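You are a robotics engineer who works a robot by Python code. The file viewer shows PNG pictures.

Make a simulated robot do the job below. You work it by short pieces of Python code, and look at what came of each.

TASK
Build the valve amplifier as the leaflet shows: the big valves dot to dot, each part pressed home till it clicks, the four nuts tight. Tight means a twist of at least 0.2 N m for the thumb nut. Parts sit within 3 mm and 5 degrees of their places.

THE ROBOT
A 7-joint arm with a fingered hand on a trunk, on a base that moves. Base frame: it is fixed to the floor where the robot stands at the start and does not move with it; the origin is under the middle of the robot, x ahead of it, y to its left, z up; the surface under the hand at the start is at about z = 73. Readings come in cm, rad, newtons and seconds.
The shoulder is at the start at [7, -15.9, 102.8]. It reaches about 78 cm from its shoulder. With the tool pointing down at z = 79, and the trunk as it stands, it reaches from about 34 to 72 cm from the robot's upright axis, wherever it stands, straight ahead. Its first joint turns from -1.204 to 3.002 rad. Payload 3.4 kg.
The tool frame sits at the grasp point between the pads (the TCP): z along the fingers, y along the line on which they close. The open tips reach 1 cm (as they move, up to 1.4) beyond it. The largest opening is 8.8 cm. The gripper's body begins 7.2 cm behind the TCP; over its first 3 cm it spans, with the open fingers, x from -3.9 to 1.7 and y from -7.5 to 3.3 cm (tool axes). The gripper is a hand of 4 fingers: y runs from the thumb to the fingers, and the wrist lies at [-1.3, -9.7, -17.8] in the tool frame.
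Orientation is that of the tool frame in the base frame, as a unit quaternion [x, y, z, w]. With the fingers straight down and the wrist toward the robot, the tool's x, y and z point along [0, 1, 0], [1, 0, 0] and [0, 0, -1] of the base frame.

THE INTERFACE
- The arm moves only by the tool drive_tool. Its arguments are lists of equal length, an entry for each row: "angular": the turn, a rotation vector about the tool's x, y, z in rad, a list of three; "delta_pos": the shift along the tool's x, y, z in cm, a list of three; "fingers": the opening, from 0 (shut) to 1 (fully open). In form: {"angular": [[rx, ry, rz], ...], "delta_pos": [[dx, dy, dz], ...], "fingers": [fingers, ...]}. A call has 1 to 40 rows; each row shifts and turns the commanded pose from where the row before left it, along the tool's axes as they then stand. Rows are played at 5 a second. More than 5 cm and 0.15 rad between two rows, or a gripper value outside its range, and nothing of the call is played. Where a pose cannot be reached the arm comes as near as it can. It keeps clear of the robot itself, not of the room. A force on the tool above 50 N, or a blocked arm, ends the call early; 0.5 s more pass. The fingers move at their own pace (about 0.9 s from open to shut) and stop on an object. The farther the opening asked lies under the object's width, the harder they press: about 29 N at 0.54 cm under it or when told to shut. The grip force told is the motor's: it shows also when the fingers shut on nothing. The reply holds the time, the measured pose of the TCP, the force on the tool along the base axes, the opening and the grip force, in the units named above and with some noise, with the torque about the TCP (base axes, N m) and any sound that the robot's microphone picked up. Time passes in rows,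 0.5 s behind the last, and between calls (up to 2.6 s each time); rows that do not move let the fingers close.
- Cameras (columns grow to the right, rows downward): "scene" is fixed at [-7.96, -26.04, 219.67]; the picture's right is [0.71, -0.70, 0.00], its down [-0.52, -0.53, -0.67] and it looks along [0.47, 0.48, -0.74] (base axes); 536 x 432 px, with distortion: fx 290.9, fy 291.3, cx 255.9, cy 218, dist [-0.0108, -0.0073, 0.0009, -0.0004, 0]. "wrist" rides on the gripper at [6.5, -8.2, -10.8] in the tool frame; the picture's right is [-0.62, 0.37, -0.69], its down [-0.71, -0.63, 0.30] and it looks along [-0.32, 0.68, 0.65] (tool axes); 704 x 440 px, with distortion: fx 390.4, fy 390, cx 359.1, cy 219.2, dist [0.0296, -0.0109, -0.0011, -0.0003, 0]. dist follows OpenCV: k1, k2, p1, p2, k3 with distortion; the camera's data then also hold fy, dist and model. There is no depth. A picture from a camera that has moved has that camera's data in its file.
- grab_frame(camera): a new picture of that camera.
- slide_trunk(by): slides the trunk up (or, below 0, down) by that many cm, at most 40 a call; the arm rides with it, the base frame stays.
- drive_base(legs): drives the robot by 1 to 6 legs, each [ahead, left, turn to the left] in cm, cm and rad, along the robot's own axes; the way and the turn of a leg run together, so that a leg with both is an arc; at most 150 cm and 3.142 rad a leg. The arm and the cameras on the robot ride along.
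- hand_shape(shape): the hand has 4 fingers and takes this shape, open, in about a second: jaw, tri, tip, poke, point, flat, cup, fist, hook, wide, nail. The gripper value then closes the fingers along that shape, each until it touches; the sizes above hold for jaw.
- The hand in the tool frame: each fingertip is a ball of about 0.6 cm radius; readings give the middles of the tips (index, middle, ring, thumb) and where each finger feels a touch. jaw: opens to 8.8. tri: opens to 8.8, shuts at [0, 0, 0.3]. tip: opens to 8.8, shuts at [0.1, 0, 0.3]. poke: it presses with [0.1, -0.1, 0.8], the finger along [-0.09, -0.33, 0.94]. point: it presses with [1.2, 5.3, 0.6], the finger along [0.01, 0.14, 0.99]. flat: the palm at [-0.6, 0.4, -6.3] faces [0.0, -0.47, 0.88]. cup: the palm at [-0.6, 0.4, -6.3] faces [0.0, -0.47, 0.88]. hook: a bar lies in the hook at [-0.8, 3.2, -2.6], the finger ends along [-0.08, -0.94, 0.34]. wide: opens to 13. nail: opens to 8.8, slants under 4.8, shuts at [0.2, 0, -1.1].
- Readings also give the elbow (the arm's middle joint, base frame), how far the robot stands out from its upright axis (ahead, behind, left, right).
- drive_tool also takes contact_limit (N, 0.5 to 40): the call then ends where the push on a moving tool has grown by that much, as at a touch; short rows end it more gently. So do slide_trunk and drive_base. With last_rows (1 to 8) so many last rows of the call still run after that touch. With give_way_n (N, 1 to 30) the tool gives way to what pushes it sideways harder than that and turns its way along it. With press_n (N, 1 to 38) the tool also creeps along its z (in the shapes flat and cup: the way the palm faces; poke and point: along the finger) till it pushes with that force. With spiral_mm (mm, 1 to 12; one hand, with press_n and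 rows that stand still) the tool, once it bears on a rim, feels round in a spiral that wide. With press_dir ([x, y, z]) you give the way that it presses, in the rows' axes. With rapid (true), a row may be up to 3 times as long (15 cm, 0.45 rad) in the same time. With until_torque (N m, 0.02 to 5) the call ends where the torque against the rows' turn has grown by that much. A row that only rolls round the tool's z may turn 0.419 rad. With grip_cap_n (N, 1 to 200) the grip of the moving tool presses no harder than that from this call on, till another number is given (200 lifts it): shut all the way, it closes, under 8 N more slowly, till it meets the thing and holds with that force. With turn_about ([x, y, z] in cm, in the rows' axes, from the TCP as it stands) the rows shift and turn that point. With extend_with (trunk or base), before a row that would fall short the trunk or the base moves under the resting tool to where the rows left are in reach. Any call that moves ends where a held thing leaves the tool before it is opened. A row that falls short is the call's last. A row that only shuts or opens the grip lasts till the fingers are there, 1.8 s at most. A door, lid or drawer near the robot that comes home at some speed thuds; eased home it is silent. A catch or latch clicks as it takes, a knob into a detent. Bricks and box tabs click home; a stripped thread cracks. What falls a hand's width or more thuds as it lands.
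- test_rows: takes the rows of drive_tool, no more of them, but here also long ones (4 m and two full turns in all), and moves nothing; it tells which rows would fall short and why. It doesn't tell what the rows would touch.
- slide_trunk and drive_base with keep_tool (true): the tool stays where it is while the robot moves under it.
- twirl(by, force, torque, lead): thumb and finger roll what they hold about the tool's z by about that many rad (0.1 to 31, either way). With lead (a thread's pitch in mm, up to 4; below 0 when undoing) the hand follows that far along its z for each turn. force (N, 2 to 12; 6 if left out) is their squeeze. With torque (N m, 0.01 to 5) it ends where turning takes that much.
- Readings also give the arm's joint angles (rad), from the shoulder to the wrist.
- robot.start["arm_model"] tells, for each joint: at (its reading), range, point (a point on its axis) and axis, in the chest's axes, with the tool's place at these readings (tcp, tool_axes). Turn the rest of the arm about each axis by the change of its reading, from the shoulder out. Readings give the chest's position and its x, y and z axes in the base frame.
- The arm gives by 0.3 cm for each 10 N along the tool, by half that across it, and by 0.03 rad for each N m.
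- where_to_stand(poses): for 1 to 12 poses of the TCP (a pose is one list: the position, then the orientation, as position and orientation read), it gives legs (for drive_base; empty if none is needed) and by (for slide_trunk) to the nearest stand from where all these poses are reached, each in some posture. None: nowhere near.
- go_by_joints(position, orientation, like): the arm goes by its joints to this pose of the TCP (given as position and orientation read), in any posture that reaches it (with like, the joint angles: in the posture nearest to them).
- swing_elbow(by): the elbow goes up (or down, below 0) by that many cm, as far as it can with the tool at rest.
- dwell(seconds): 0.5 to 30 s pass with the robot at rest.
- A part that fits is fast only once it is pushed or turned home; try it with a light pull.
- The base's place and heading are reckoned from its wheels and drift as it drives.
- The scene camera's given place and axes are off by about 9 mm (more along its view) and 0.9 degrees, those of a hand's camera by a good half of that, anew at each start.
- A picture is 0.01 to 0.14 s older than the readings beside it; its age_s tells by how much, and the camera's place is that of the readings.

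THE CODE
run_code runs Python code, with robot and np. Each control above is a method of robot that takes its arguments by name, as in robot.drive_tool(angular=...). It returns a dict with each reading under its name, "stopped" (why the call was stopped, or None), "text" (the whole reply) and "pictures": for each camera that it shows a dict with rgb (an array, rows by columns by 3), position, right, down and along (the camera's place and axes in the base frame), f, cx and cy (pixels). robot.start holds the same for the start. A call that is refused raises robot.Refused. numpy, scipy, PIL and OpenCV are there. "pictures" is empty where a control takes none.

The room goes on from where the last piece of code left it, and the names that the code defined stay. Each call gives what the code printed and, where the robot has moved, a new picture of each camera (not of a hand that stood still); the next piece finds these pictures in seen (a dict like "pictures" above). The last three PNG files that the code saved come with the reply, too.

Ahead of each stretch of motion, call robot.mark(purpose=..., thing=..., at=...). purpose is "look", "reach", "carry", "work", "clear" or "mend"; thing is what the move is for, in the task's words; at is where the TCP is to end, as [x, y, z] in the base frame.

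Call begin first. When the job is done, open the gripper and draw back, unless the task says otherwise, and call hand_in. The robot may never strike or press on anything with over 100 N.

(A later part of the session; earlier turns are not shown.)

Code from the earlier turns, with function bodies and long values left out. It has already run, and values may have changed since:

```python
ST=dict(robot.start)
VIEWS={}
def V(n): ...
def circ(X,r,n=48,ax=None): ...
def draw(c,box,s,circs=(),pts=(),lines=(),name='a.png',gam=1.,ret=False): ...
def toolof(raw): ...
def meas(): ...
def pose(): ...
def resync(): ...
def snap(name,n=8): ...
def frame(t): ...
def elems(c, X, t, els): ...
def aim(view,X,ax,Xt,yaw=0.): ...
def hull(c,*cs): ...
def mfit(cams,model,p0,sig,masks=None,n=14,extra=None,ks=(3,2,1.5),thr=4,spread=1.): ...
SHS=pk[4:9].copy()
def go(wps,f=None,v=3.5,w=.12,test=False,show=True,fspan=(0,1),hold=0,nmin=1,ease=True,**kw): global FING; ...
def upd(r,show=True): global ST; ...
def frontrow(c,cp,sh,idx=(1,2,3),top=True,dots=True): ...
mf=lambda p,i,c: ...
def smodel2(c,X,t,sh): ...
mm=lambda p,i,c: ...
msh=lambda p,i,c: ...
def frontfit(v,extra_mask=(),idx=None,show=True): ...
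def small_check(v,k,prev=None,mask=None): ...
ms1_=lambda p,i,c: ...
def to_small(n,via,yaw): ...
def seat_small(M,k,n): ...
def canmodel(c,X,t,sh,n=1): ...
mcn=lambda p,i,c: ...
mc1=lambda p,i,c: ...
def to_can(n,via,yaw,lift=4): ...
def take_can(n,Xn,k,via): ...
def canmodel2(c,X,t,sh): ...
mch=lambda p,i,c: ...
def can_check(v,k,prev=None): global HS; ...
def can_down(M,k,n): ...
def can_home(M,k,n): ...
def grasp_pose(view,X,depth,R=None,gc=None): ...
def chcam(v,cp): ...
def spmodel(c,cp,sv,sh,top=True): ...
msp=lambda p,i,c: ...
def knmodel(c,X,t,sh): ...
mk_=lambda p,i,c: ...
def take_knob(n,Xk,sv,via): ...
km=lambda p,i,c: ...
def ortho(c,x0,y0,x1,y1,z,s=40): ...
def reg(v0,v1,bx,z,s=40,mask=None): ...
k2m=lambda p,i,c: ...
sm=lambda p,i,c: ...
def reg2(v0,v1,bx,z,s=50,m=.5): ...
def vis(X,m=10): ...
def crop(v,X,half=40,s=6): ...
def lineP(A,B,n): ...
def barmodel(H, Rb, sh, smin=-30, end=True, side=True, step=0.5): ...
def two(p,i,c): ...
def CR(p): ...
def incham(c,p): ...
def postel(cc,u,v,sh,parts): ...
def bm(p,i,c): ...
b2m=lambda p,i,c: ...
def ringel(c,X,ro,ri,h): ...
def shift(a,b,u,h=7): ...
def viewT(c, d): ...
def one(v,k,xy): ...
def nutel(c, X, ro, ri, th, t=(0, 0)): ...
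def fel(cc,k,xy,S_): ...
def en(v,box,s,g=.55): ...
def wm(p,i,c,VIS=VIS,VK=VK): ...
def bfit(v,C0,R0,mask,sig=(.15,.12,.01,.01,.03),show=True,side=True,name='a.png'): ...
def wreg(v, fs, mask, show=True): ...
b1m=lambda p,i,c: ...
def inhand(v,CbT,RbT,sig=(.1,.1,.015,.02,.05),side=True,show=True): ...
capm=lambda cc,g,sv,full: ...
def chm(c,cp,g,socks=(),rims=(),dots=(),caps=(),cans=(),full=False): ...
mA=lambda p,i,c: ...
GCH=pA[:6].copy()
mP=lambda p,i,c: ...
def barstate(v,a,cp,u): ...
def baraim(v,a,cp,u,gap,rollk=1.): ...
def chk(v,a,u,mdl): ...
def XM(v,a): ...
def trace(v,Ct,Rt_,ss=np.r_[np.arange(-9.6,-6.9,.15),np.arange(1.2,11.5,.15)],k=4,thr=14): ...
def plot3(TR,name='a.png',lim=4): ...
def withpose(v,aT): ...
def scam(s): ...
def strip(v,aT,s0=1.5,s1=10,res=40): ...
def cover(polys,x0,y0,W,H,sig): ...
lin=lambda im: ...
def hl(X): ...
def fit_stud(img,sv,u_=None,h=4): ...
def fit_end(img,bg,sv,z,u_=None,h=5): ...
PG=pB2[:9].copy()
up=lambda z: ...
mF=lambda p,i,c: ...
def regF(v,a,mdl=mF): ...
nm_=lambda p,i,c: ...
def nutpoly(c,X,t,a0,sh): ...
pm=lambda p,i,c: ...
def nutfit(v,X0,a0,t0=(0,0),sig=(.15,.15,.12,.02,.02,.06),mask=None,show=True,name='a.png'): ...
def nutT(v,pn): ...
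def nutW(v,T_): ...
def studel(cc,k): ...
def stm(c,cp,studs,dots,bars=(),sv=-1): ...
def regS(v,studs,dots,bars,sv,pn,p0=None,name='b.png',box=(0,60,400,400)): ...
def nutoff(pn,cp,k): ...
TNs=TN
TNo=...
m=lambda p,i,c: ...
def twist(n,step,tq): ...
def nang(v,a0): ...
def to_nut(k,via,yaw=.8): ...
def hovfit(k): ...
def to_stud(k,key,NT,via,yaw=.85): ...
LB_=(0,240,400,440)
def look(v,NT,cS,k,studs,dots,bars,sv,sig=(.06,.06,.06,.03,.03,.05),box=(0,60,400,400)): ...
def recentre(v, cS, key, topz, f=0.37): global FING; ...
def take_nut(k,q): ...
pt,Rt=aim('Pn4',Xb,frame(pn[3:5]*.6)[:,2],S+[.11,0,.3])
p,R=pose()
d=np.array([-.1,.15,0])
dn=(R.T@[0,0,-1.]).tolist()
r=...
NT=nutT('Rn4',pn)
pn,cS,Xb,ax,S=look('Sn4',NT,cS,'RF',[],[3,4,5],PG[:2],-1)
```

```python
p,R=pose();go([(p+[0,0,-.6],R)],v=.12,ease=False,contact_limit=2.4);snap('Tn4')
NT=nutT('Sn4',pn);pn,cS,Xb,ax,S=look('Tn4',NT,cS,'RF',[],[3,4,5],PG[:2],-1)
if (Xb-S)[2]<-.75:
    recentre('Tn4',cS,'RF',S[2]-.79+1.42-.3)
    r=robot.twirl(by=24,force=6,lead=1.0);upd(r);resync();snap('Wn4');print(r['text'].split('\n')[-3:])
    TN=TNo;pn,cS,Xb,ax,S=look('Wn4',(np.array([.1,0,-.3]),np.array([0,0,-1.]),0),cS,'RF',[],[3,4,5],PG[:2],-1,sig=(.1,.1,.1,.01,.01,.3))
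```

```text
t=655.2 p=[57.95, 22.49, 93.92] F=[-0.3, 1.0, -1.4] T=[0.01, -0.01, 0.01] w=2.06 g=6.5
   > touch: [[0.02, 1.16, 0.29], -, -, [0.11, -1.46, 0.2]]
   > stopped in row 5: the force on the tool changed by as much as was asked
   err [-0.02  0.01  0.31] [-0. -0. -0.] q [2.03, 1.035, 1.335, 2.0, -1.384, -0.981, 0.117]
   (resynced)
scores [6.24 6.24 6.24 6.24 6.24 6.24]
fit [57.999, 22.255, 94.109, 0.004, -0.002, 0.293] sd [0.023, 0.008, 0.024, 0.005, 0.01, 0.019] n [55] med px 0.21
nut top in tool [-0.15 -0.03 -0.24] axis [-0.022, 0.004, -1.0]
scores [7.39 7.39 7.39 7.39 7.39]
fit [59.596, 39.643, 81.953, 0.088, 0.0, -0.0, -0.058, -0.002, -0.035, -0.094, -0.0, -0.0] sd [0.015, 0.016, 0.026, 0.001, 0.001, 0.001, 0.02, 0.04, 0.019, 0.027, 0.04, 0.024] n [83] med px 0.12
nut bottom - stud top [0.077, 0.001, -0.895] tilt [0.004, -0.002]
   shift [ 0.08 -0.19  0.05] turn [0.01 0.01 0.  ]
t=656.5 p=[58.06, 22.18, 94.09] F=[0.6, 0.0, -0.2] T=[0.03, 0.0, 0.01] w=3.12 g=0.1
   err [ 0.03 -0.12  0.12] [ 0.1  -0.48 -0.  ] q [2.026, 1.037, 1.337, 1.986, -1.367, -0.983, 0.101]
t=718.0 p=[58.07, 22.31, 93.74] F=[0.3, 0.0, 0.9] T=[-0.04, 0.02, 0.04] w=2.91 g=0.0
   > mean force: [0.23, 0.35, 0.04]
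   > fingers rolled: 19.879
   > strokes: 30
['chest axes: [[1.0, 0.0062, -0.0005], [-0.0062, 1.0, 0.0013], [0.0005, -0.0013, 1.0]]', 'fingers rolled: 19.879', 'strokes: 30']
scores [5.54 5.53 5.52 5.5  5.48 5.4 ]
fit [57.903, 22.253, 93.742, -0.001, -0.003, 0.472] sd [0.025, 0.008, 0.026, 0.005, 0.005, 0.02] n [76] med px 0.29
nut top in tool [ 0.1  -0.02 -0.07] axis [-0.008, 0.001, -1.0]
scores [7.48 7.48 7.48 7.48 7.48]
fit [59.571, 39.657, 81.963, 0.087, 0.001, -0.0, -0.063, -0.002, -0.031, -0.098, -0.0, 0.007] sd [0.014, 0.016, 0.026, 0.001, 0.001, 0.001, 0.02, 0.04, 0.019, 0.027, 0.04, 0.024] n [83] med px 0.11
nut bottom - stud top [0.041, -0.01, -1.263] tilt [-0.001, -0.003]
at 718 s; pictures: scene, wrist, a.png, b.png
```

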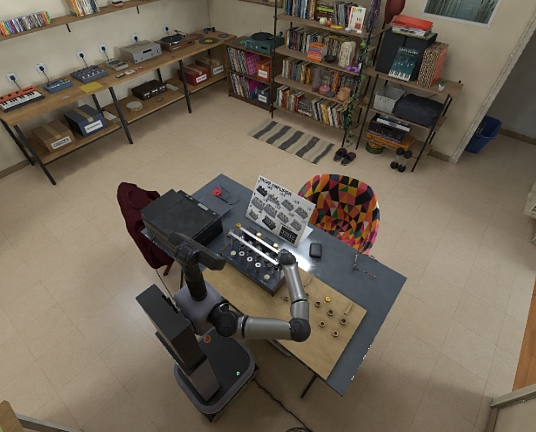

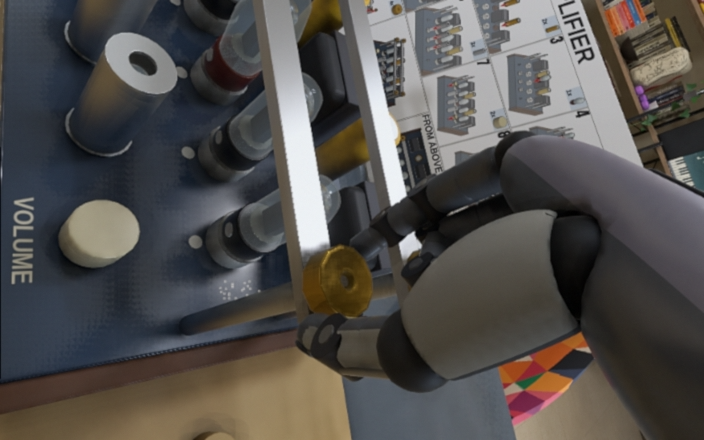

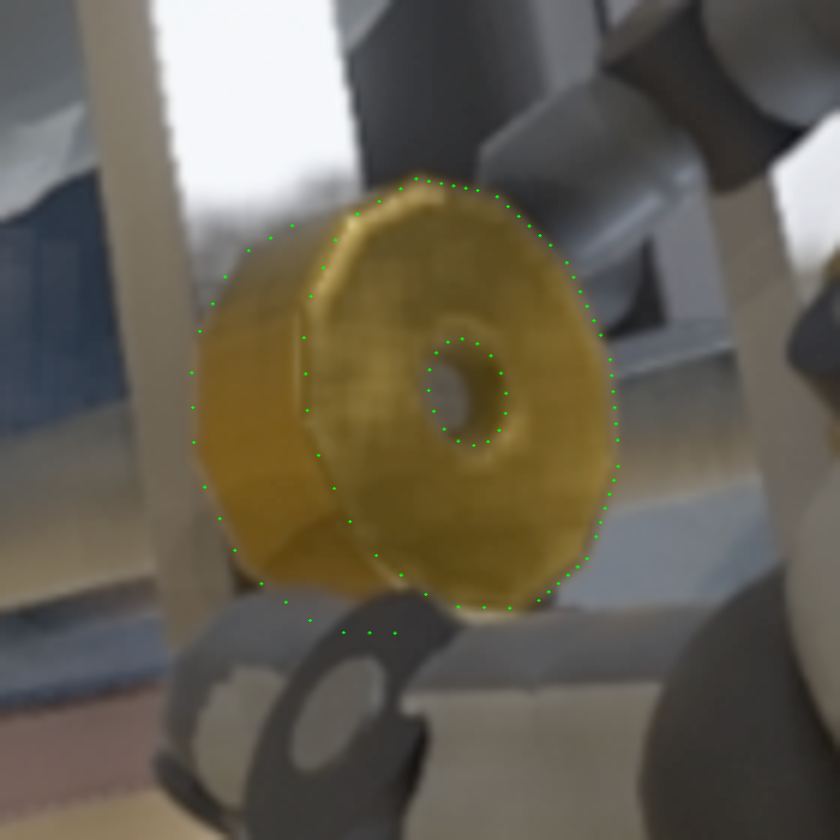

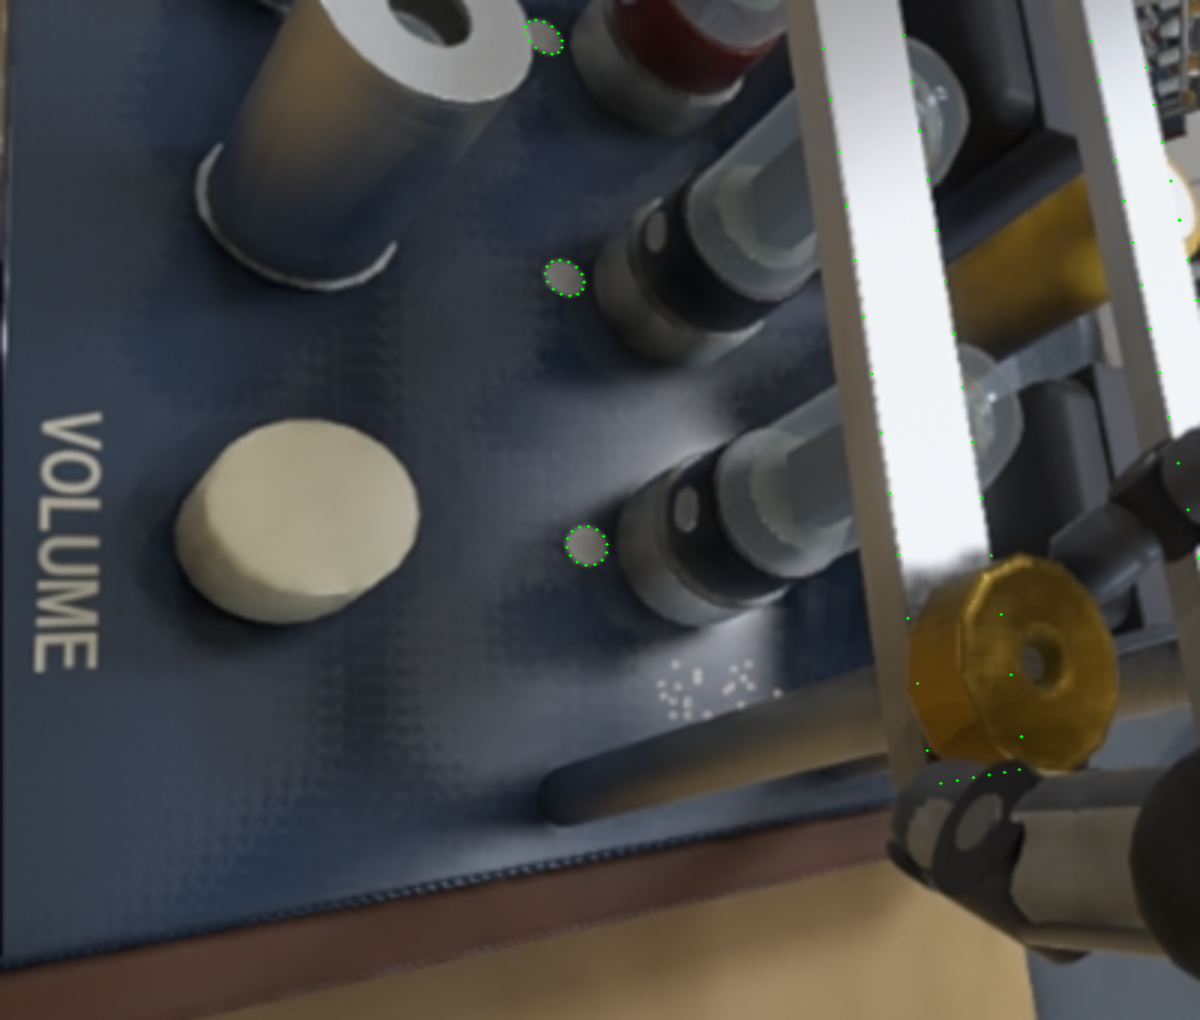

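```python
FING=.34
to_nut('n3',[(60.5,17,96.5),(67,3,89)]);q3=hovfit('n3')
```

```text
t=718.8 p=[58.08, 22.3, 93.74] F=[0.6, 0.2, 0.4] T=[-0.03, 0.0, -0.03] w=3.54 g=0.1
   > mean force: [-0.11, 0.16, 0.3]
t=721.8 p=[69.02, -2.83, 78.25] F=[0.4, -1.0, -0.7] T=[-0.01, -0.04, -0.01] w=3.54 g=0.1
   err [-0.08 -0.03 -0.15] [-0.06  0.15  0.11] q [1.55, 1.028, 1.36, 1.026, -0.906, -0.97, -1.035]
scores [6.37 6.37 6.37 6.37 6.36 6.31]
fit [69.022, -2.896, 75.55, 0.083] sd [0.018, 0.005, 0.024, 0.02] n [76] med px 0.29
at 722 s; pictures: scene, wrist, a.png
```

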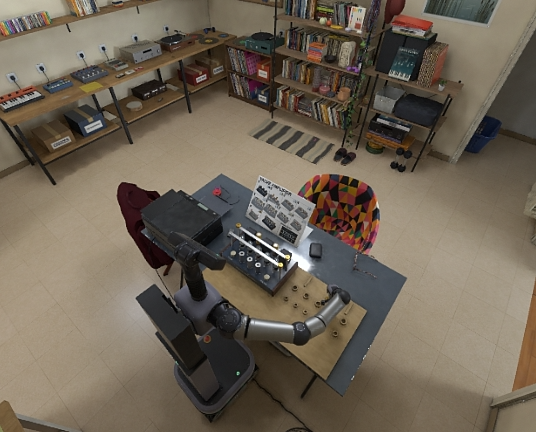

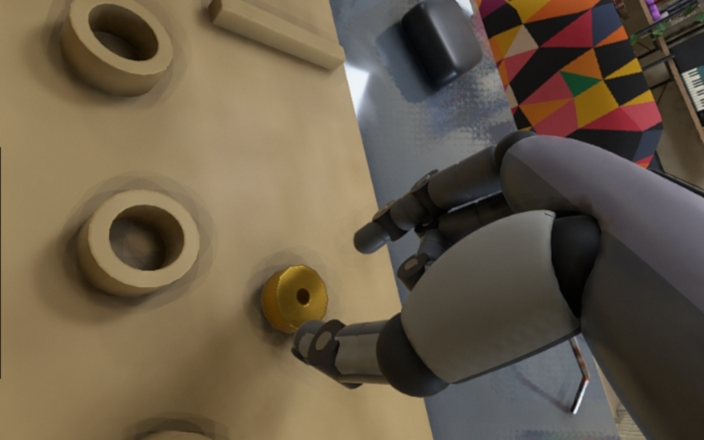

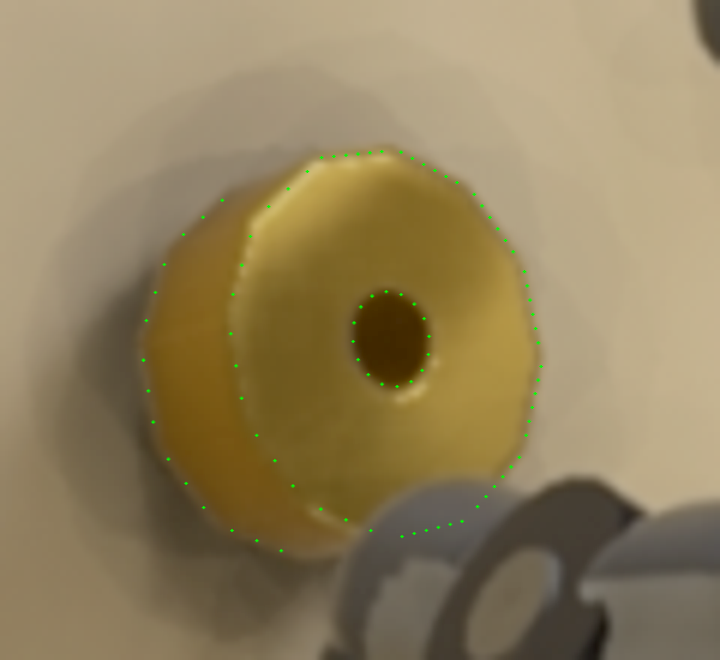

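```python
TN=TNs;NT=take_nut('n3',q3)
if 1.7<ST['width']<2.5 and abs(NT[0][0]-.03)<.3 and NT[0][2]<0:
    pn=to_stud('n3','LF',NT,[(68,-1,87),(62.5,14,98),(57,38,99.3)],yaw=.85)
    cS=regS('Pn3',['LF'],[],PG[:1],1,pn,box=LB_);Xb,ax,S=nutoff(pn,cS,'LF')
```

```text
[69.15 -2.87 75.27] 0.6070620937836353
t=723.4 p=[69.12, -2.8, 75.14] F=[0.4, -0.5, 0.8] T=[0.0, -0.02, 0.0] w=3.55 g=0.1
   > touch: [[0.34, 2.71, 0.99], -, -, -]
   err [-0.03  0.07 -0.13] [0.11 0.46 0.19] q [1.534, 1.059, 1.281, 1.121, -0.965, -0.771, -0.819]
scores [6.59 6.59 6.59 6.59 6.59 6.59]
fit [68.978, -2.733, 75.513, -0.001, 0.001, 0.104] sd [0.019, 0.004, 0.02, 0.002, 0.002, 0.013] n [76] med px 0.13
nut top in tool [ 0.11 -0.05 -0.34] axis [0.007, -0.001, -1.0]
t=725.1 p=[69.11, -2.77, 75.17] F=[1.2, 1.5, 2.2] T=[0.03, -0.02, 0.0] w=1.78 g=6.2
   > mean force: [1.01, 0.51, 1.83]
   > touch: [[-0.04, 1.44, 0.56], -, -, [0.11, -1.46, 0.25]]
   tips [[-0.03, 1.58, 0.44], [-0.78, -0.25, -4.51], [-2.09, -0.53, -5.08], [0.0, -1.64, 0.18]]
scores [6.42 6.42 6.42 6.42 6.42 6.42]
fit [69.054, -2.651, 75.492, -0.009, 0.021, 0.084] sd [0.028, 0.005, 0.029, 0.006, 0.01, 0.018] n [58] med px 0.16
nut top in tool [ 0.11  0.05 -0.29] axis [0.028, 0.005, -1.0]
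t=730.3 p=[55.04, 56.11, 97.35] F=[0.6, 0.4, -0.4] T=[0.02, 0.04, 0.01] w=1.78 g=6.3
   > touch: [[-0.09, 1.21, 0.46], -, -, [0.01, -1.3, 0.33]]
   err [ 0.07 -0.36  0.07] [ 0.01  0.36 -0.18] q [2.103, -0.066, 1.389, 1.386, -1.389, -0.941, 0.675]
scores [7.25 7.23 7.23 7.22 7.22 7.22]
fit [54.941, 56.19, 97.597, -0.016, 0.027, 0.315] sd [0.029, 0.01, 0.032, 0.006, 0.01, 0.019] n [55] med px 0.28
nut top in tool [ 0.07  0.01 -0.31] axis [0.037, 0.007, -0.999]
scores [6.21 6.16 6.16 6.16 6.16]
fit [59.565, 39.729, 81.874, 0.088, 0.0, -0.0, -0.047, 0.048, -0.001] sd [0.047, 0.017, 0.061, 0.001, 0.001, 0.001, 0.013, 0.012, 0.023] n [47] med px 0.25
nut bottom - stud top [0.102, -0.417, 2.67] tilt [-0.016, 0.027]
at 730 s; pictures: scene, wrist, a.png, b.png
```

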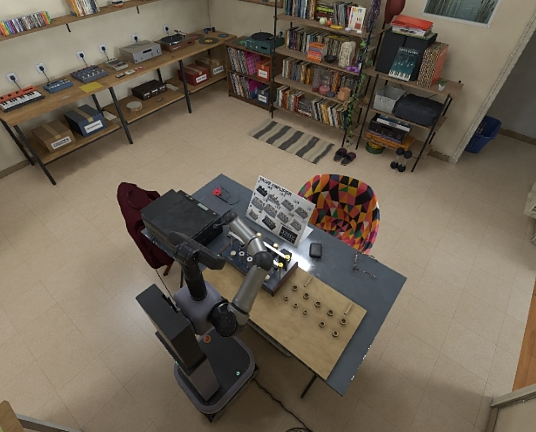

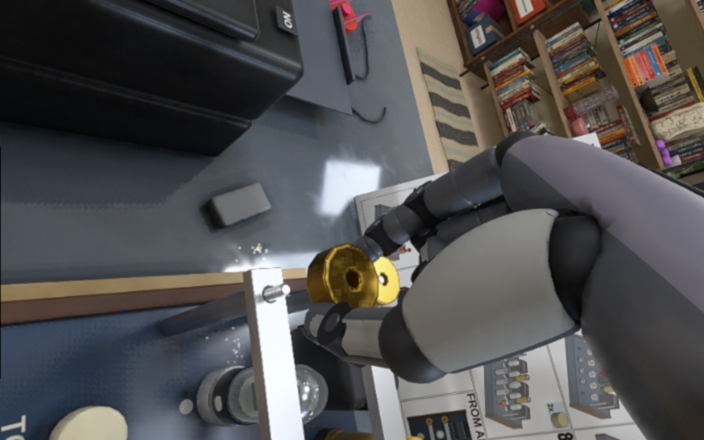

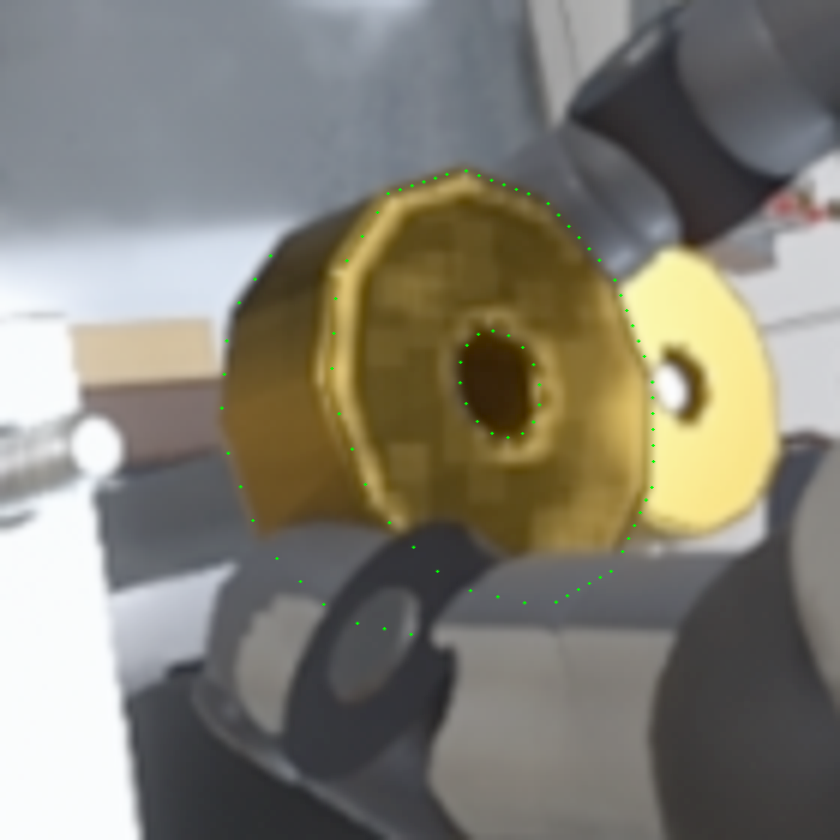

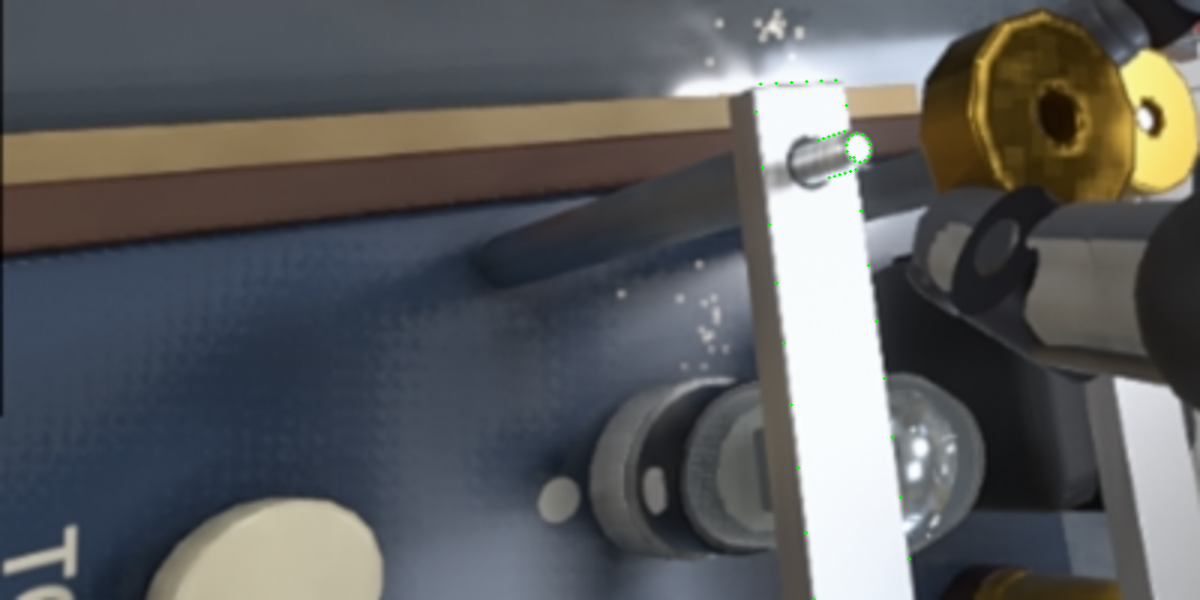

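```python
CHZ=np.array([59.61,39.73,81.96,.088])
def lfm(c,cp,top):
    cc=incham(c,cp);o=cp[6:9];u_=PG[0];w=.785;e=17.18+1.19+o[1]
    L=[elems(cc,np.array([SHS[2],2*SHS[0],SHS[3]]),(0,0),[('c',0,SHS[4],'full',20)]),elems(cc,np.array([0,2*SHS[0],0]),(0,0),[('c',-1.59,GCH[5],(-1.3,1.3),16)])]
    if top: L.append(studel(cc,'LF'))
    for x in (-w,w): L.append(lineP([u_+o[0]+x,e,10.43],[u_+o[0]+o[2]+x,e-9,10.43],16))
    L.append(lineP([u_+o[0]-w,e,10.43],[u_+o[0]+w,e,10.43],6))
    R=CR(cp);return cp[:3]+np.concatenate([l[0] for l in L])@R.T,np.concatenate([l[1] for l in L])@R.T
def regLF(v,pn,top,o0,so):
    c=V(v);m=lambda p,i,c:lfm(c,p,top);mk=[hull(c,circ(pn[:3],1.5),circ(pn[:3]-[0,0,1.1],1.5))]+TN
    p=mfit([c],m,np.r_[CHZ,0,0,o0],np.r_[.15,.15,.08,.002,.0012,.0012,so,so,so],masks=[mk],n=5,ks=(4,3,2,1.5));draw(c,LB_,3,[m(p,0,c)[0]],name='b.png');return p
cS=regLF('Pn3',pn,True,[-.035,.025,0],.04);Xb,ax,S=nutoff(pn,cS,'LF');OLF=cS[6:9].copy()
NT=nutT('Pn3',pn);pt,Rt=aim('Pn3',Xb,frame(pn[3:5]*.7)[:,2],S+[.1,0,.3])
go([(pt+[0,0,.6],Rt),(pt,Rt)],v=.7,w=.02,hold=1);snap('Qn3')
def lookLF(v,NT,sig=(.06,.06,.06,.03,.03,.05)):
    X0,a0_,t0=nutW(v,NT);pn=nutfit(v,X0,a0_,t0,sig=sig);cS=regLF(v,pn,False,OLF,.008);return (pn,cS)+nutoff(pn,cS,'LF')
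pn,cS,Xb,ax,S=lookLF('Qn3',NT)
```

```text
scores [6.9  6.9  6.84 6.84 6.84]
fit [59.53, 39.726, 81.892, 0.088, 0.001, 0.0, -0.041, -0.036, 0.007] sd [0.019, 0.007, 0.029, 0.001, 0.001, 0.001, 0.011, 0.011, 0.018] n [90] med px 0.19
nut bottom - stud top [0.126, -0.409, 2.641] tilt [-0.016, 0.027]
t=731.8 p=[54.99, 56.83, 95.08] F=[0.0, 0.4, -1.2] T=[-0.01, -0.01, 0.0] w=1.78 g=5.8
   > touch: [[-0.07, 1.25, 0.41], -, -, [-0.01, -1.31, 0.35]]
   err [ 0.03 -0.03  0.14] [-0.13  0.23  0.08] q [2.077, -0.08, 1.351, 1.401, -1.419, -0.88, 0.716]
scores [7.26 7.26 7.26 7.26 7.26 7.26]
fit [54.9, 56.98, 95.297, 0.01, -0.003, 0.317] sd [0.021, 0.008, 0.024, 0.005, 0.01, 0.019] n [56] med px 0.21
nut top in tool [ 0.06  0.03 -0.27] axis [0.016, 0.009, -1.0]
scores [6.19 6.15 6.15 6.15 6.15]
fit [59.441, 39.82, 81.995, 0.088, -0.001, -0.0, -0.042, -0.032, 0.006] sd [0.022, 0.008, 0.032, 0.001, 0.001, 0.001, 0.005, 0.005, 0.005] n [46] med px 0.24
nut bottom - stud top [0.147, 0.31, 0.266] tilt [0.01, -0.003]
at 732 s; pictures: scene, wrist, a.png, b.png
```

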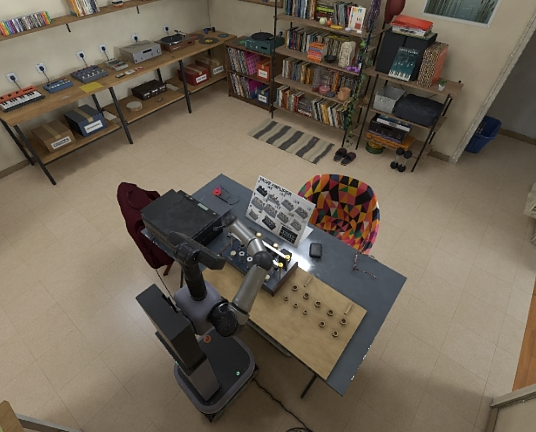

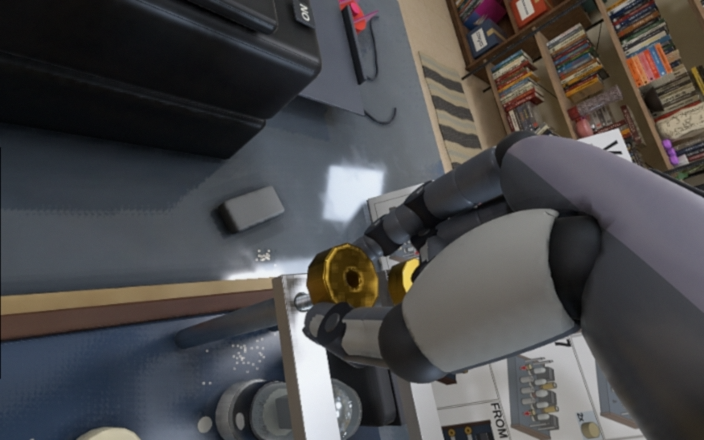

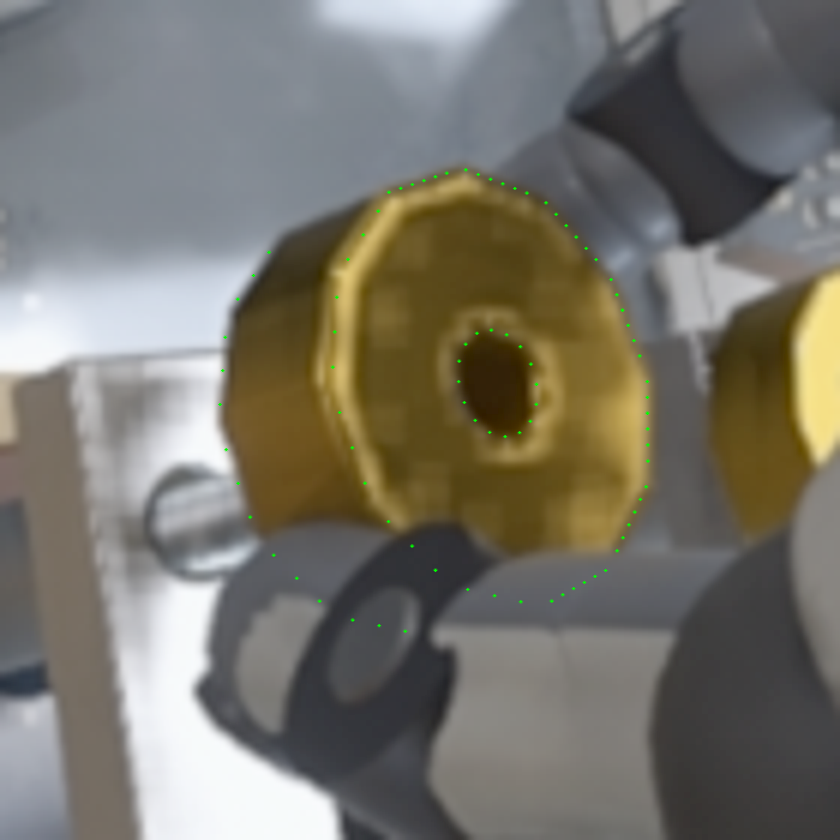

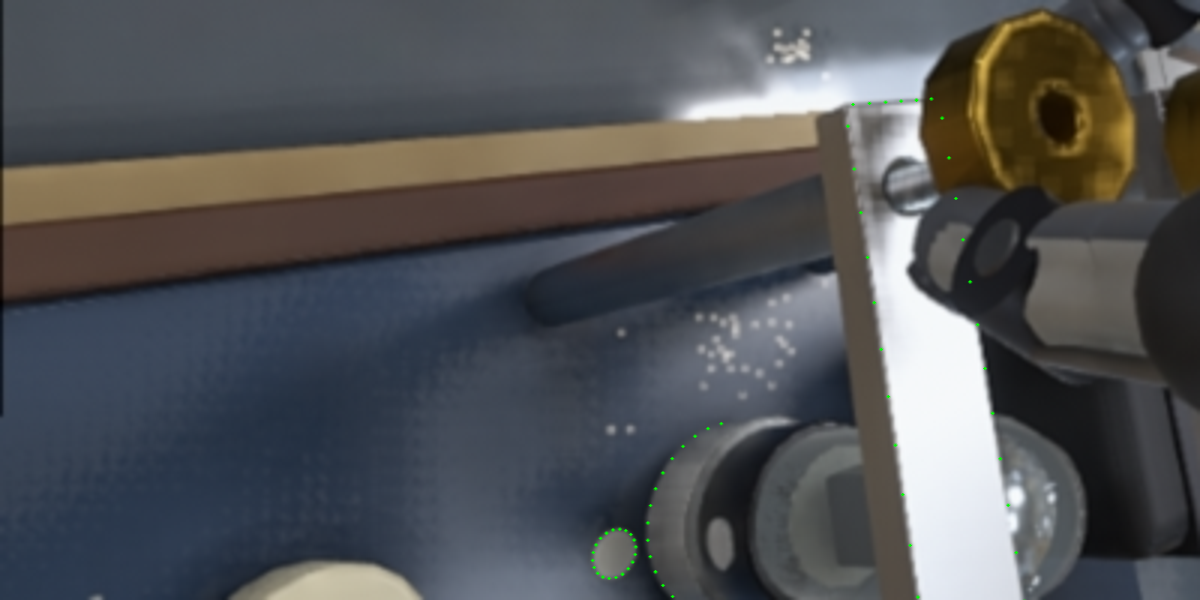

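```python
import inspect
p,R=pose();print(p,meas()[0],pn)
NT=nutT('Qn3',pn);print(NT)
d=np.array([-.04,-.31,0])
robot.mark(purpose='work',thing='thumb nut',at=(p+d+[0,0,-1.4]).tolist())
wps=[(p+d+[0,0,-.1],R),(p+d+[0,0,-1.4],R)]
print(go(wps,v=.15,ease=False,test=True))
r=go(wps,v=.15,ease=False,contact_limit=2.4)
snap('Qn4')
pn,cS,Xb,ax,S=lookLF('Qn4',NT)
```

```text
[54.96 56.86 94.94] [54.99 56.83 95.08] [54.9  56.98 95.3   0.01 -0.    0.32]
(array([ 0.06,  0.03, -0.27]), array([ 0.02,  0.01, -1.  ]), np.float64(-0.5316559898198743))
True
t=734.6 p=[55.0, 56.58, 93.91] F=[0.1, -0.6, -0.3] T=[0.01, 0.0, 0.04] w=1.49 g=5.8
   > touch: [[-0.09, 1.2, 0.4], -, -, [-0.06, -1.3, 0.34]]
   > stopped in row 11: the force on the tool changed by as much as was asked
   err [0.08 0.03 0.37] [ 0.02  0.3  -0.07] q [2.072, -0.075, 1.323, 1.428, -1.435, -0.848, 0.74]
   (resynced)
scores [7.2 7.2 7.2 7.2 7.2 7.2]
fit [54.883, 56.638, 94.101, 0.013, -0.006, 0.306] sd [0.022, 0.009, 0.024, 0.005, 0.009, 0.019] n [56] med px 0.25
nut top in tool [ 0.01  0.   -0.24] axis [0.012, 0.008, -1.0]
scores [6.31 6.31 6.31 6.31 6.31]
fit [59.463, 39.765, 81.963, 0.088, 0.0, 0.0, -0.04, -0.037, 0.008] sd [0.022, 0.009, 0.03, 0.001, 0.001, 0.001, 0.005, 0.005, 0.005] n [41] med px 0.23
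nut bottom - stud top [0.099, 0.041, -0.916] tilt [0.013, -0.006]
at 735 s; pictures: scene, wrist, a.png, b.png
```

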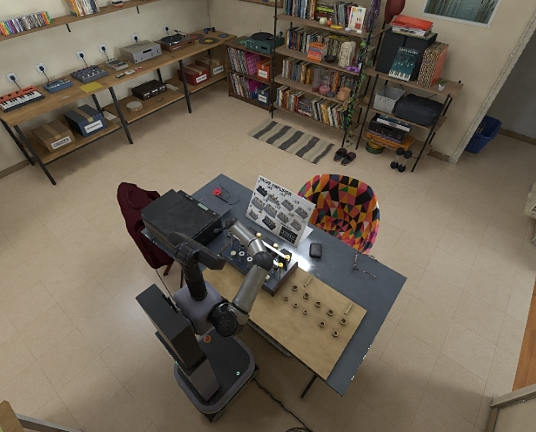

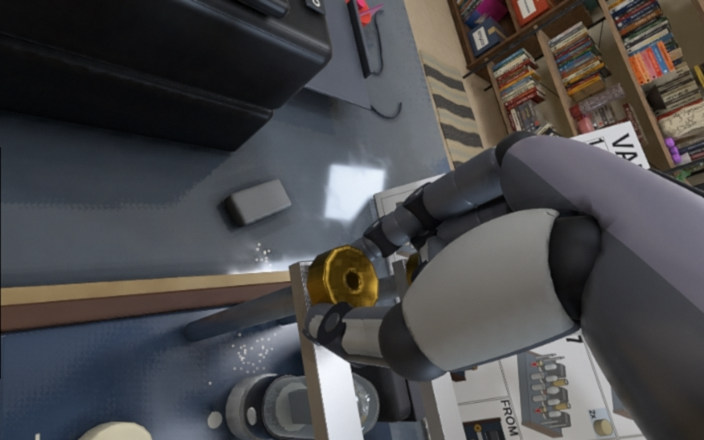

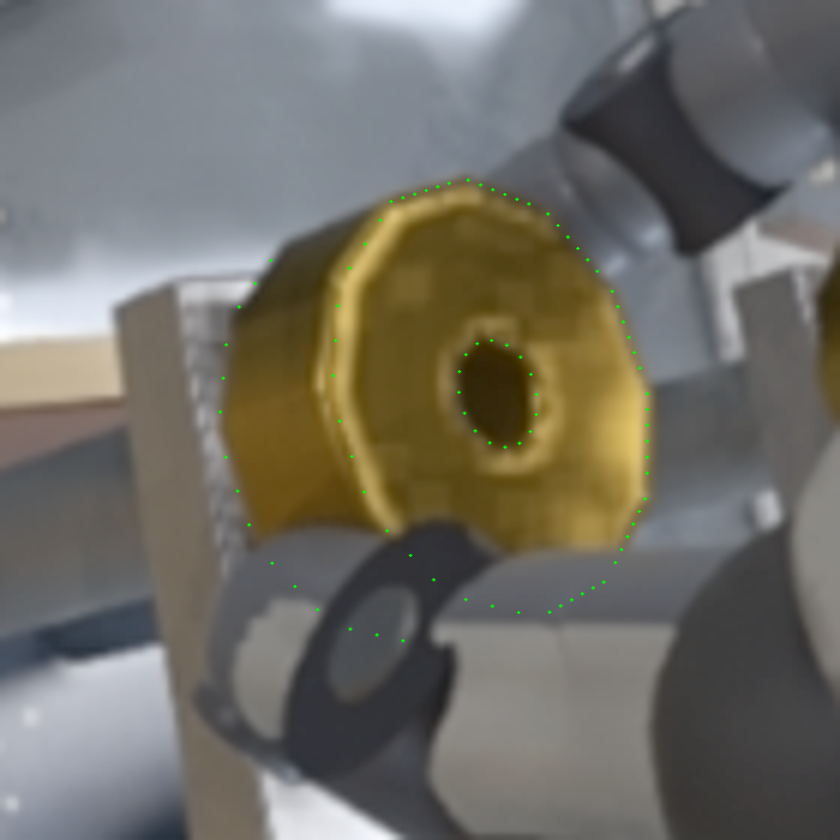

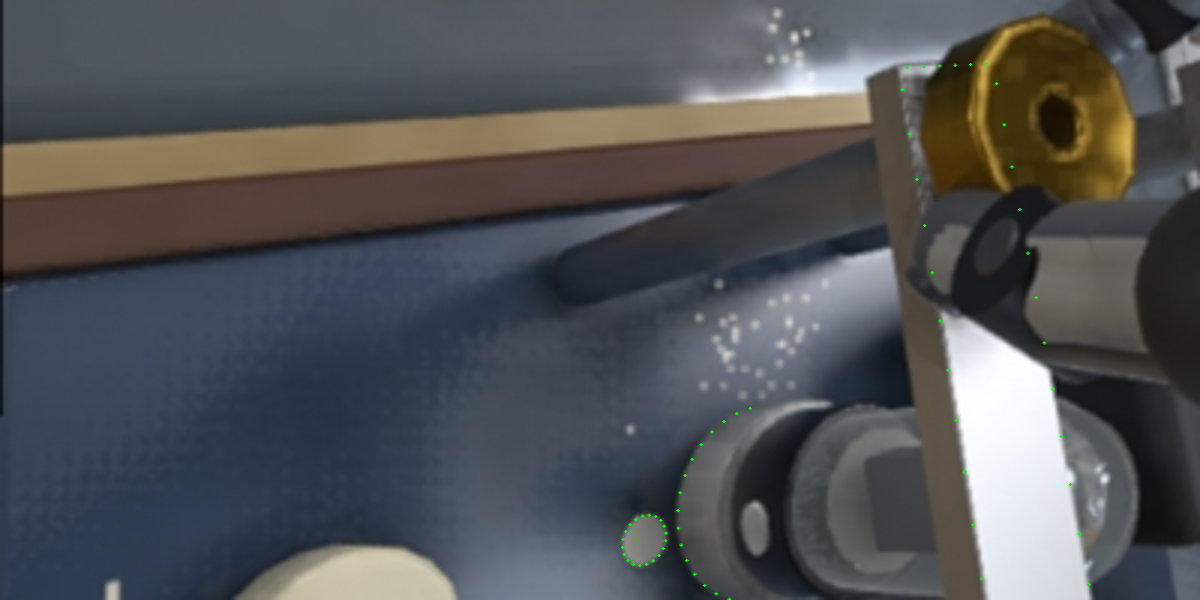

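```python
robot.mark(purpose='work',thing='thumb nut',at=[54.95,56.6,93.55])
recentre('Qn4',cS,'LF',S[2]-.79+1.42-.3)
r=robot.twirl(by=26,force=6,lead=1.0);upd(r);resync();FING=.34
print(r['fingertips'],r['touch'])
snap('Qn5')
tp,tR=toolof(VIEWS['Qn5'])
pn=nutfit('Qn5',np.r_[pn[:2],93.8],pn[5],sig=(.1,.1,.15,.01,.01,.2),mask=TNo)
cS=regLF('Qn5',pn,False,OLF,.008);Xb,ax,S=nutoff(pn,cS,'LF')
```

```text
shift [-0.05 -0.09  0.07] turn [-0.02 -0.02 -0.  ]
t=735.8 p=[54.95, 56.54, 94.03] F=[0.5, -0.2, 0.4] T=[0.0, -0.02, 0.01] w=3.27 g=0.0
   err [-0.    0.05  0.05] [ 0.25 -0.06  0.15] q [2.086, -0.08, 1.318, 1.433, -1.442, -0.857, 0.745]
t=797.4 p=[54.83, 56.53, 93.61] F=[0.8, -0.1, -0.9] T=[0.01, -0.02, 0.0] w=2.69 g=0.1
   > mean force: [0.0, 0.06, 0.14]
   > fingers rolled: 19.565
   > strokes: 30
Traceback (most recent call last):
  File "code227", line 4, in <module>
    print(r['fingertips'],r['touch'])
                          ~^^^^^^^^^
KeyError: 'touch'
at 797 s; pictures: scene, wrist
```

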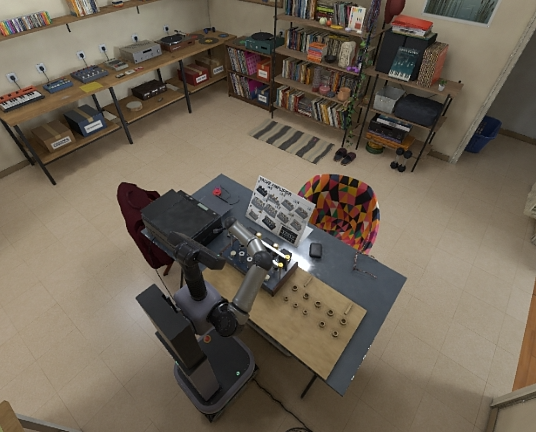

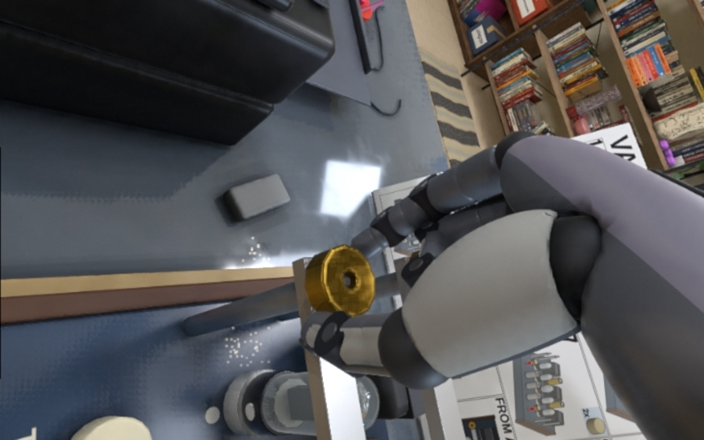

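```python
print(r['text'])
snap('Qn5')
tp,tR=toolof(VIEWS['Qn5'])
pn=nutfit('Qn5',np.r_[pn[:2],93.8],pn[5],sig=(.1,.1,.15,.01,.01,.2),mask=TNo)
cS=regLF('Qn5',pn,False,OLF,.008);Xb,ax,S=nutoff(pn,cS,'LF')
```

```text
clock: 797.4
position: [54.83, 56.53, 93.61]
orientation: [0.352, 0.936, 0.002, 0.0]
contact_force: [0.8, -0.1, -0.9]
mean force: [0.0, 0.06, 0.14]
wrist_torque: [0.01, -0.02, 0.0]
width: 2.69
grasp_force: 0.1
shape: tip
fingertips: [[0.04, 2.1, 0.35], [-0.65, -0.25, -4.34], [-2.07, -0.6, -4.93], [-0.06, -2.07, 0.37]]
joint angles: [2.084, -0.084, 1.312, 1.435, -1.445, -0.85, 0.75]
elbow: [42.1, 20.0, 115.82]
trunk travel left (down, up): [-65.0, 19.0]
robot x, y, heading: [10.54, 30.86, 0.003]
stands out: [49.3, 25.1, 29.0, 25.9]
chest position: [10.57, 30.89, 102.76]
chest axes: [[1.0, 0.0063, -0.0007], [-0.0063, 1.0, 0.0002], [0.0007, -0.0001, 1.0]]
fingers rolled: 19.565
strokes: 30
scores [7.02 7.02 7.02 7.   7.   6.9 ]
fit [54.916, 56.619, 93.681, 0.003, -0.001, 0.329] sd [0.025, 0.008, 0.027, 0.005, 0.005, 0.019] n [77] med px 0.29
nut top in tool [-0.01  0.09 -0.04] axis [-0.001, 0.005, -1.0]
scores [6.29 6.29 6.29 6.29 6.29]
fit [59.501, 39.754, 81.93, 0.088, -0.0, 0.0, -0.041, -0.036, 0.007] sd [0.024, 0.009, 0.034, 0.001, 0.001, 0.001, 0.005, 0.005, 0.005] n [40] med px 0.19
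nut bottom - stud top [0.106, 0.022, -1.3] tilt [0.003, -0.001]
at 797 s; pictures: a.png, b.png
```

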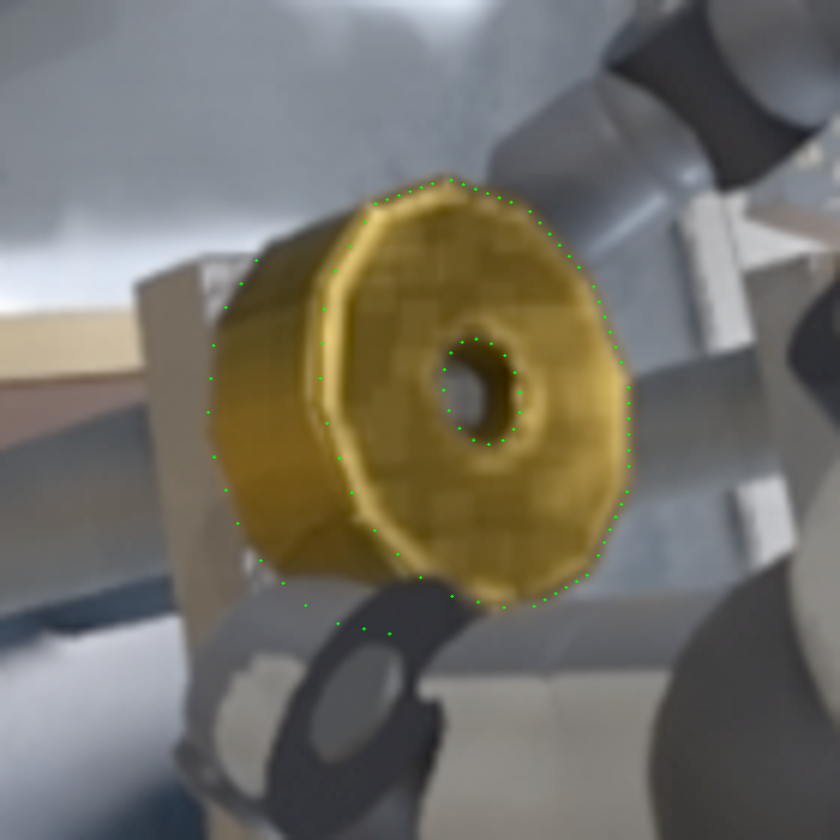

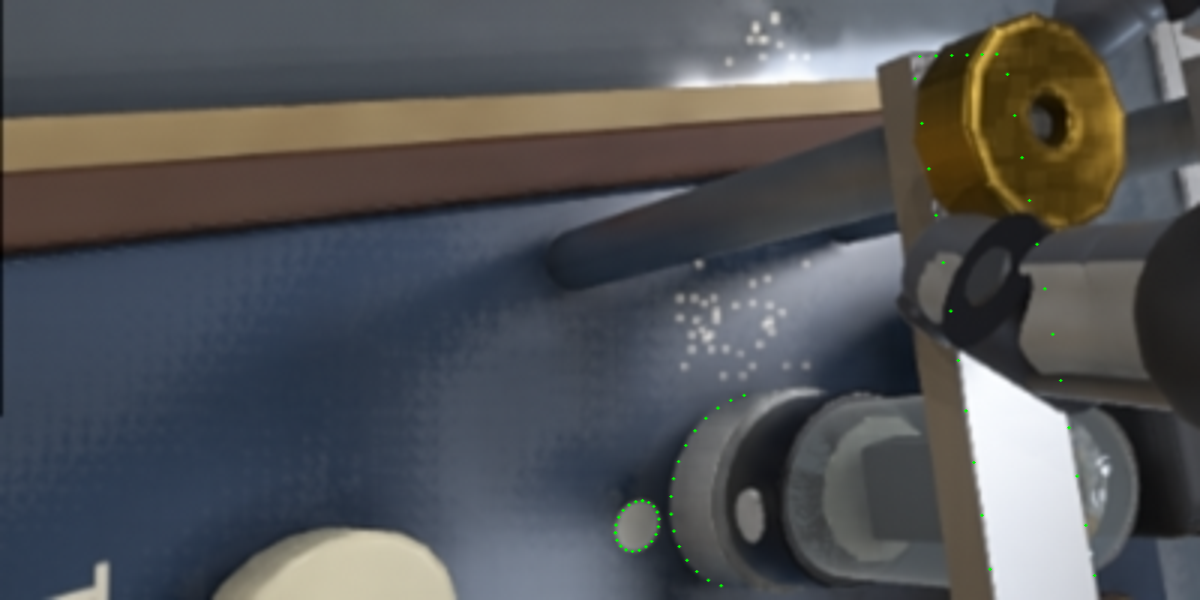

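```python
ks=list(VIEWS.keys());i0=[i for i,k in enumerate(ks) if VIEWS[k].get('st',{}).get('shape')=='tip']
for i in i0:
    k=ks[i];st=VIEWS[k]['st'];tp,tR=toolof(VIEWS[k]);print(k,st['clock'],st['position'],round(np.arctan2(tR[1,1],tR[0,1]),2),'w',st['width'],'g',st['grasp_force'],'T',st['wrist_torque'][2],st.get('fingers rolled'),st.get('strokes'),st['stopped'])
```

```text
Hn1 393.0 [73.23, 16.44, 80.31] 0.75 w 8.35 g 0.0 T 0.0 None None None
on1 395.0 [72.89, 16.44, 75.49] 0.94 w 3.83 g 0.0 T 0.01 None None None
gn1 397.1 [72.94, 16.39, 75.29] 0.94 w 2.2 g 6.3 T 0.01 None None None
Pn1 400.0 [64.3, 22.45, 97.26] 0.94 w 2.2 g 5.6 T 0.0 None None None
Qn1 401.3 [63.91, 23.01, 95.06] 0.94 w 2.2 g 6.3 T 0.02 None None None
Rn1 403.5 [63.94, 22.79, 94.69] 0.94 w 1.92 g 5.9 T 0.0 None None stopped in row 8: the force on the tool changed by as much as was asked; the commanded pose now lies on the row's line, as far along as the tool got
Sn1 405.0 [64.13, 22.88, 94.33] 0.94 w 1.91 g 6.0 T 0.02 None None None
Tn1 407.2 [64.11, 22.64, 93.77] 0.94 w 1.91 g 6.3 T -0.05 None None stopped in row 8: the force on the tool changed by as much as was asked; the commanded pose now lies on the row's line, as far along as the tool got
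Wn1 466.6 [64.09, 22.8, 93.56] 0.94 w 2.78 g 0.1 T 0.0 21.415 30 None
Xn1 507.3 [61.97, 21.17, 93.68] -0.75 w 0.0 g 8.8 T 0.02 4.014 4 the grip shut on nothing
Yn1 511.4 [64.02, 22.94, 93.74] 0.65 w 3.53 g 0.1 T -0.02 None None None
Zn1 513.8 [64.18, 22.72, 93.64] 0.64 w 1.56 g 19.8 T 0.01 None None None
Zn1b 516.7 [64.04, 22.82, 93.68] 0.29 w 1.49 g 19.9 T 0.23 None None None
Zn1c 518.4 [64.22, 22.68, 93.56] 0.17 w 1.5 g 20.2 T 0.33 None None stopped in row 5: the torque grew by the amount asked; the commanded pose is now the measured one
Hn2 522.9 [72.34, 1.9, 78.38] 0.8 w 3.82 g 0.2 T -0.01 None None None
on2 524.2 [72.66, 1.56, 75.47] 0.76 w 3.82 g 0.0 T 0.02 None None None
gn2 525.9 [72.67, 1.58, 75.45] 0.76 w 2.08 g 6.3 T 0.01 None None None
Pn2 530.9 [61.06, 57.29, 97.04] 0.85 w 1.95 g 6.2 T 0.01 None None None
Qn2 532.4 [61.23, 56.81, 95.37] 0.85 w 1.96 g 5.5 T 0.0 None None None
Rn2 535.1 [61.35, 56.95, 94.02] 0.85 w 2.01 g 6.0 T 0.01 None None None
Wn2 626.3 [61.31, 57.09, 93.48] 0.85 w 2.81 g 0.1 T -0.01 23.248 33 None
Zn2 627.8 [61.31, 57.04, 93.46] 0.85 w 1.8 g 19.5 T -0.03 None None None
Zn2b 632.7 [61.45, 56.66, 93.42] 0.3 w 1.61 g 20.2 T 0.21 None None None
Hn4 640.2 [56.34, -2.84, 78.14] 0.79 w 3.88 g 0.0 T -0.01 None None None
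on4 641.8 [56.97, -3.44, 75.31] 0.59 w 3.88 g 0.0 T 0.02 None None None
gn4 643.5 [56.95, -3.44, 75.27] 0.59 w 2.21 g 6.0 T 0.02 None None None
Pn4 647.7 [57.86, 22.4, 97.2] 0.85 w 2.21 g 6.1 T 0.01 None None None
Qn4 734.6 [55.0, 56.58, 93.91] 0.85 w 1.49 g 5.8 T 0.04 None None stopped in row 11: the force on the tool changed by as much as was asked; the commanded pose now lies on the row's line, as far along as the tool got
Rn4 651.5 [58.07, 22.17, 94.69] 0.85 w 2.27 g 5.9 T 0.02 None None stopped in row 9: the force on the tool changed by as much as was asked; the commanded pose now lies on the row's line, as far along as the tool got
Sn4 653.8 [57.97, 22.48, 94.21] 0.85 w 2.05 g 5.5 T -0.01 None None None
Tn4 655.2 [57.95, 22.49, 93.92] 0.86 w 2.06 g 6.5 T 0.01 None None stopped in row 5: the force on the tool changed by as much as was asked; the commanded pose now lies on the row's line, as far along as the tool got
Wn4 718.0 [58.07, 22.31, 93.74] 0.85 w 2.91 g 0.0 T 0.04 19.879 30 None
Hn3 721.8 [69.02, -2.83, 78.25] 0.8 w 3.54 g 0.1 T -0.01 None None None
on3 723.4 [69.12, -2.8, 75.14] 0.61 w 3.55 g 0.1 T 0.0 None None None
gn3 725.1 [69.11, -2.77, 75.17] 0.61 w 1.78 g 6.2 T 0.0 None None None
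Pn3 730.3 [55.04, 56.11, 97.35] 0.85 w 1.78 g 6.3 T 0.01 None None None
Qn3 731.8 [54.99, 56.83, 95.08] 0.85 w 1.78 g 5.8 T 0.0 None None None
Qn5 797.4 [54.83, 56.53, 93.61] 0.85 w 2.69 g 0.1 T 0.0 19.565 30 None
at 797 s; pictures: none, as the robot has not moved
```

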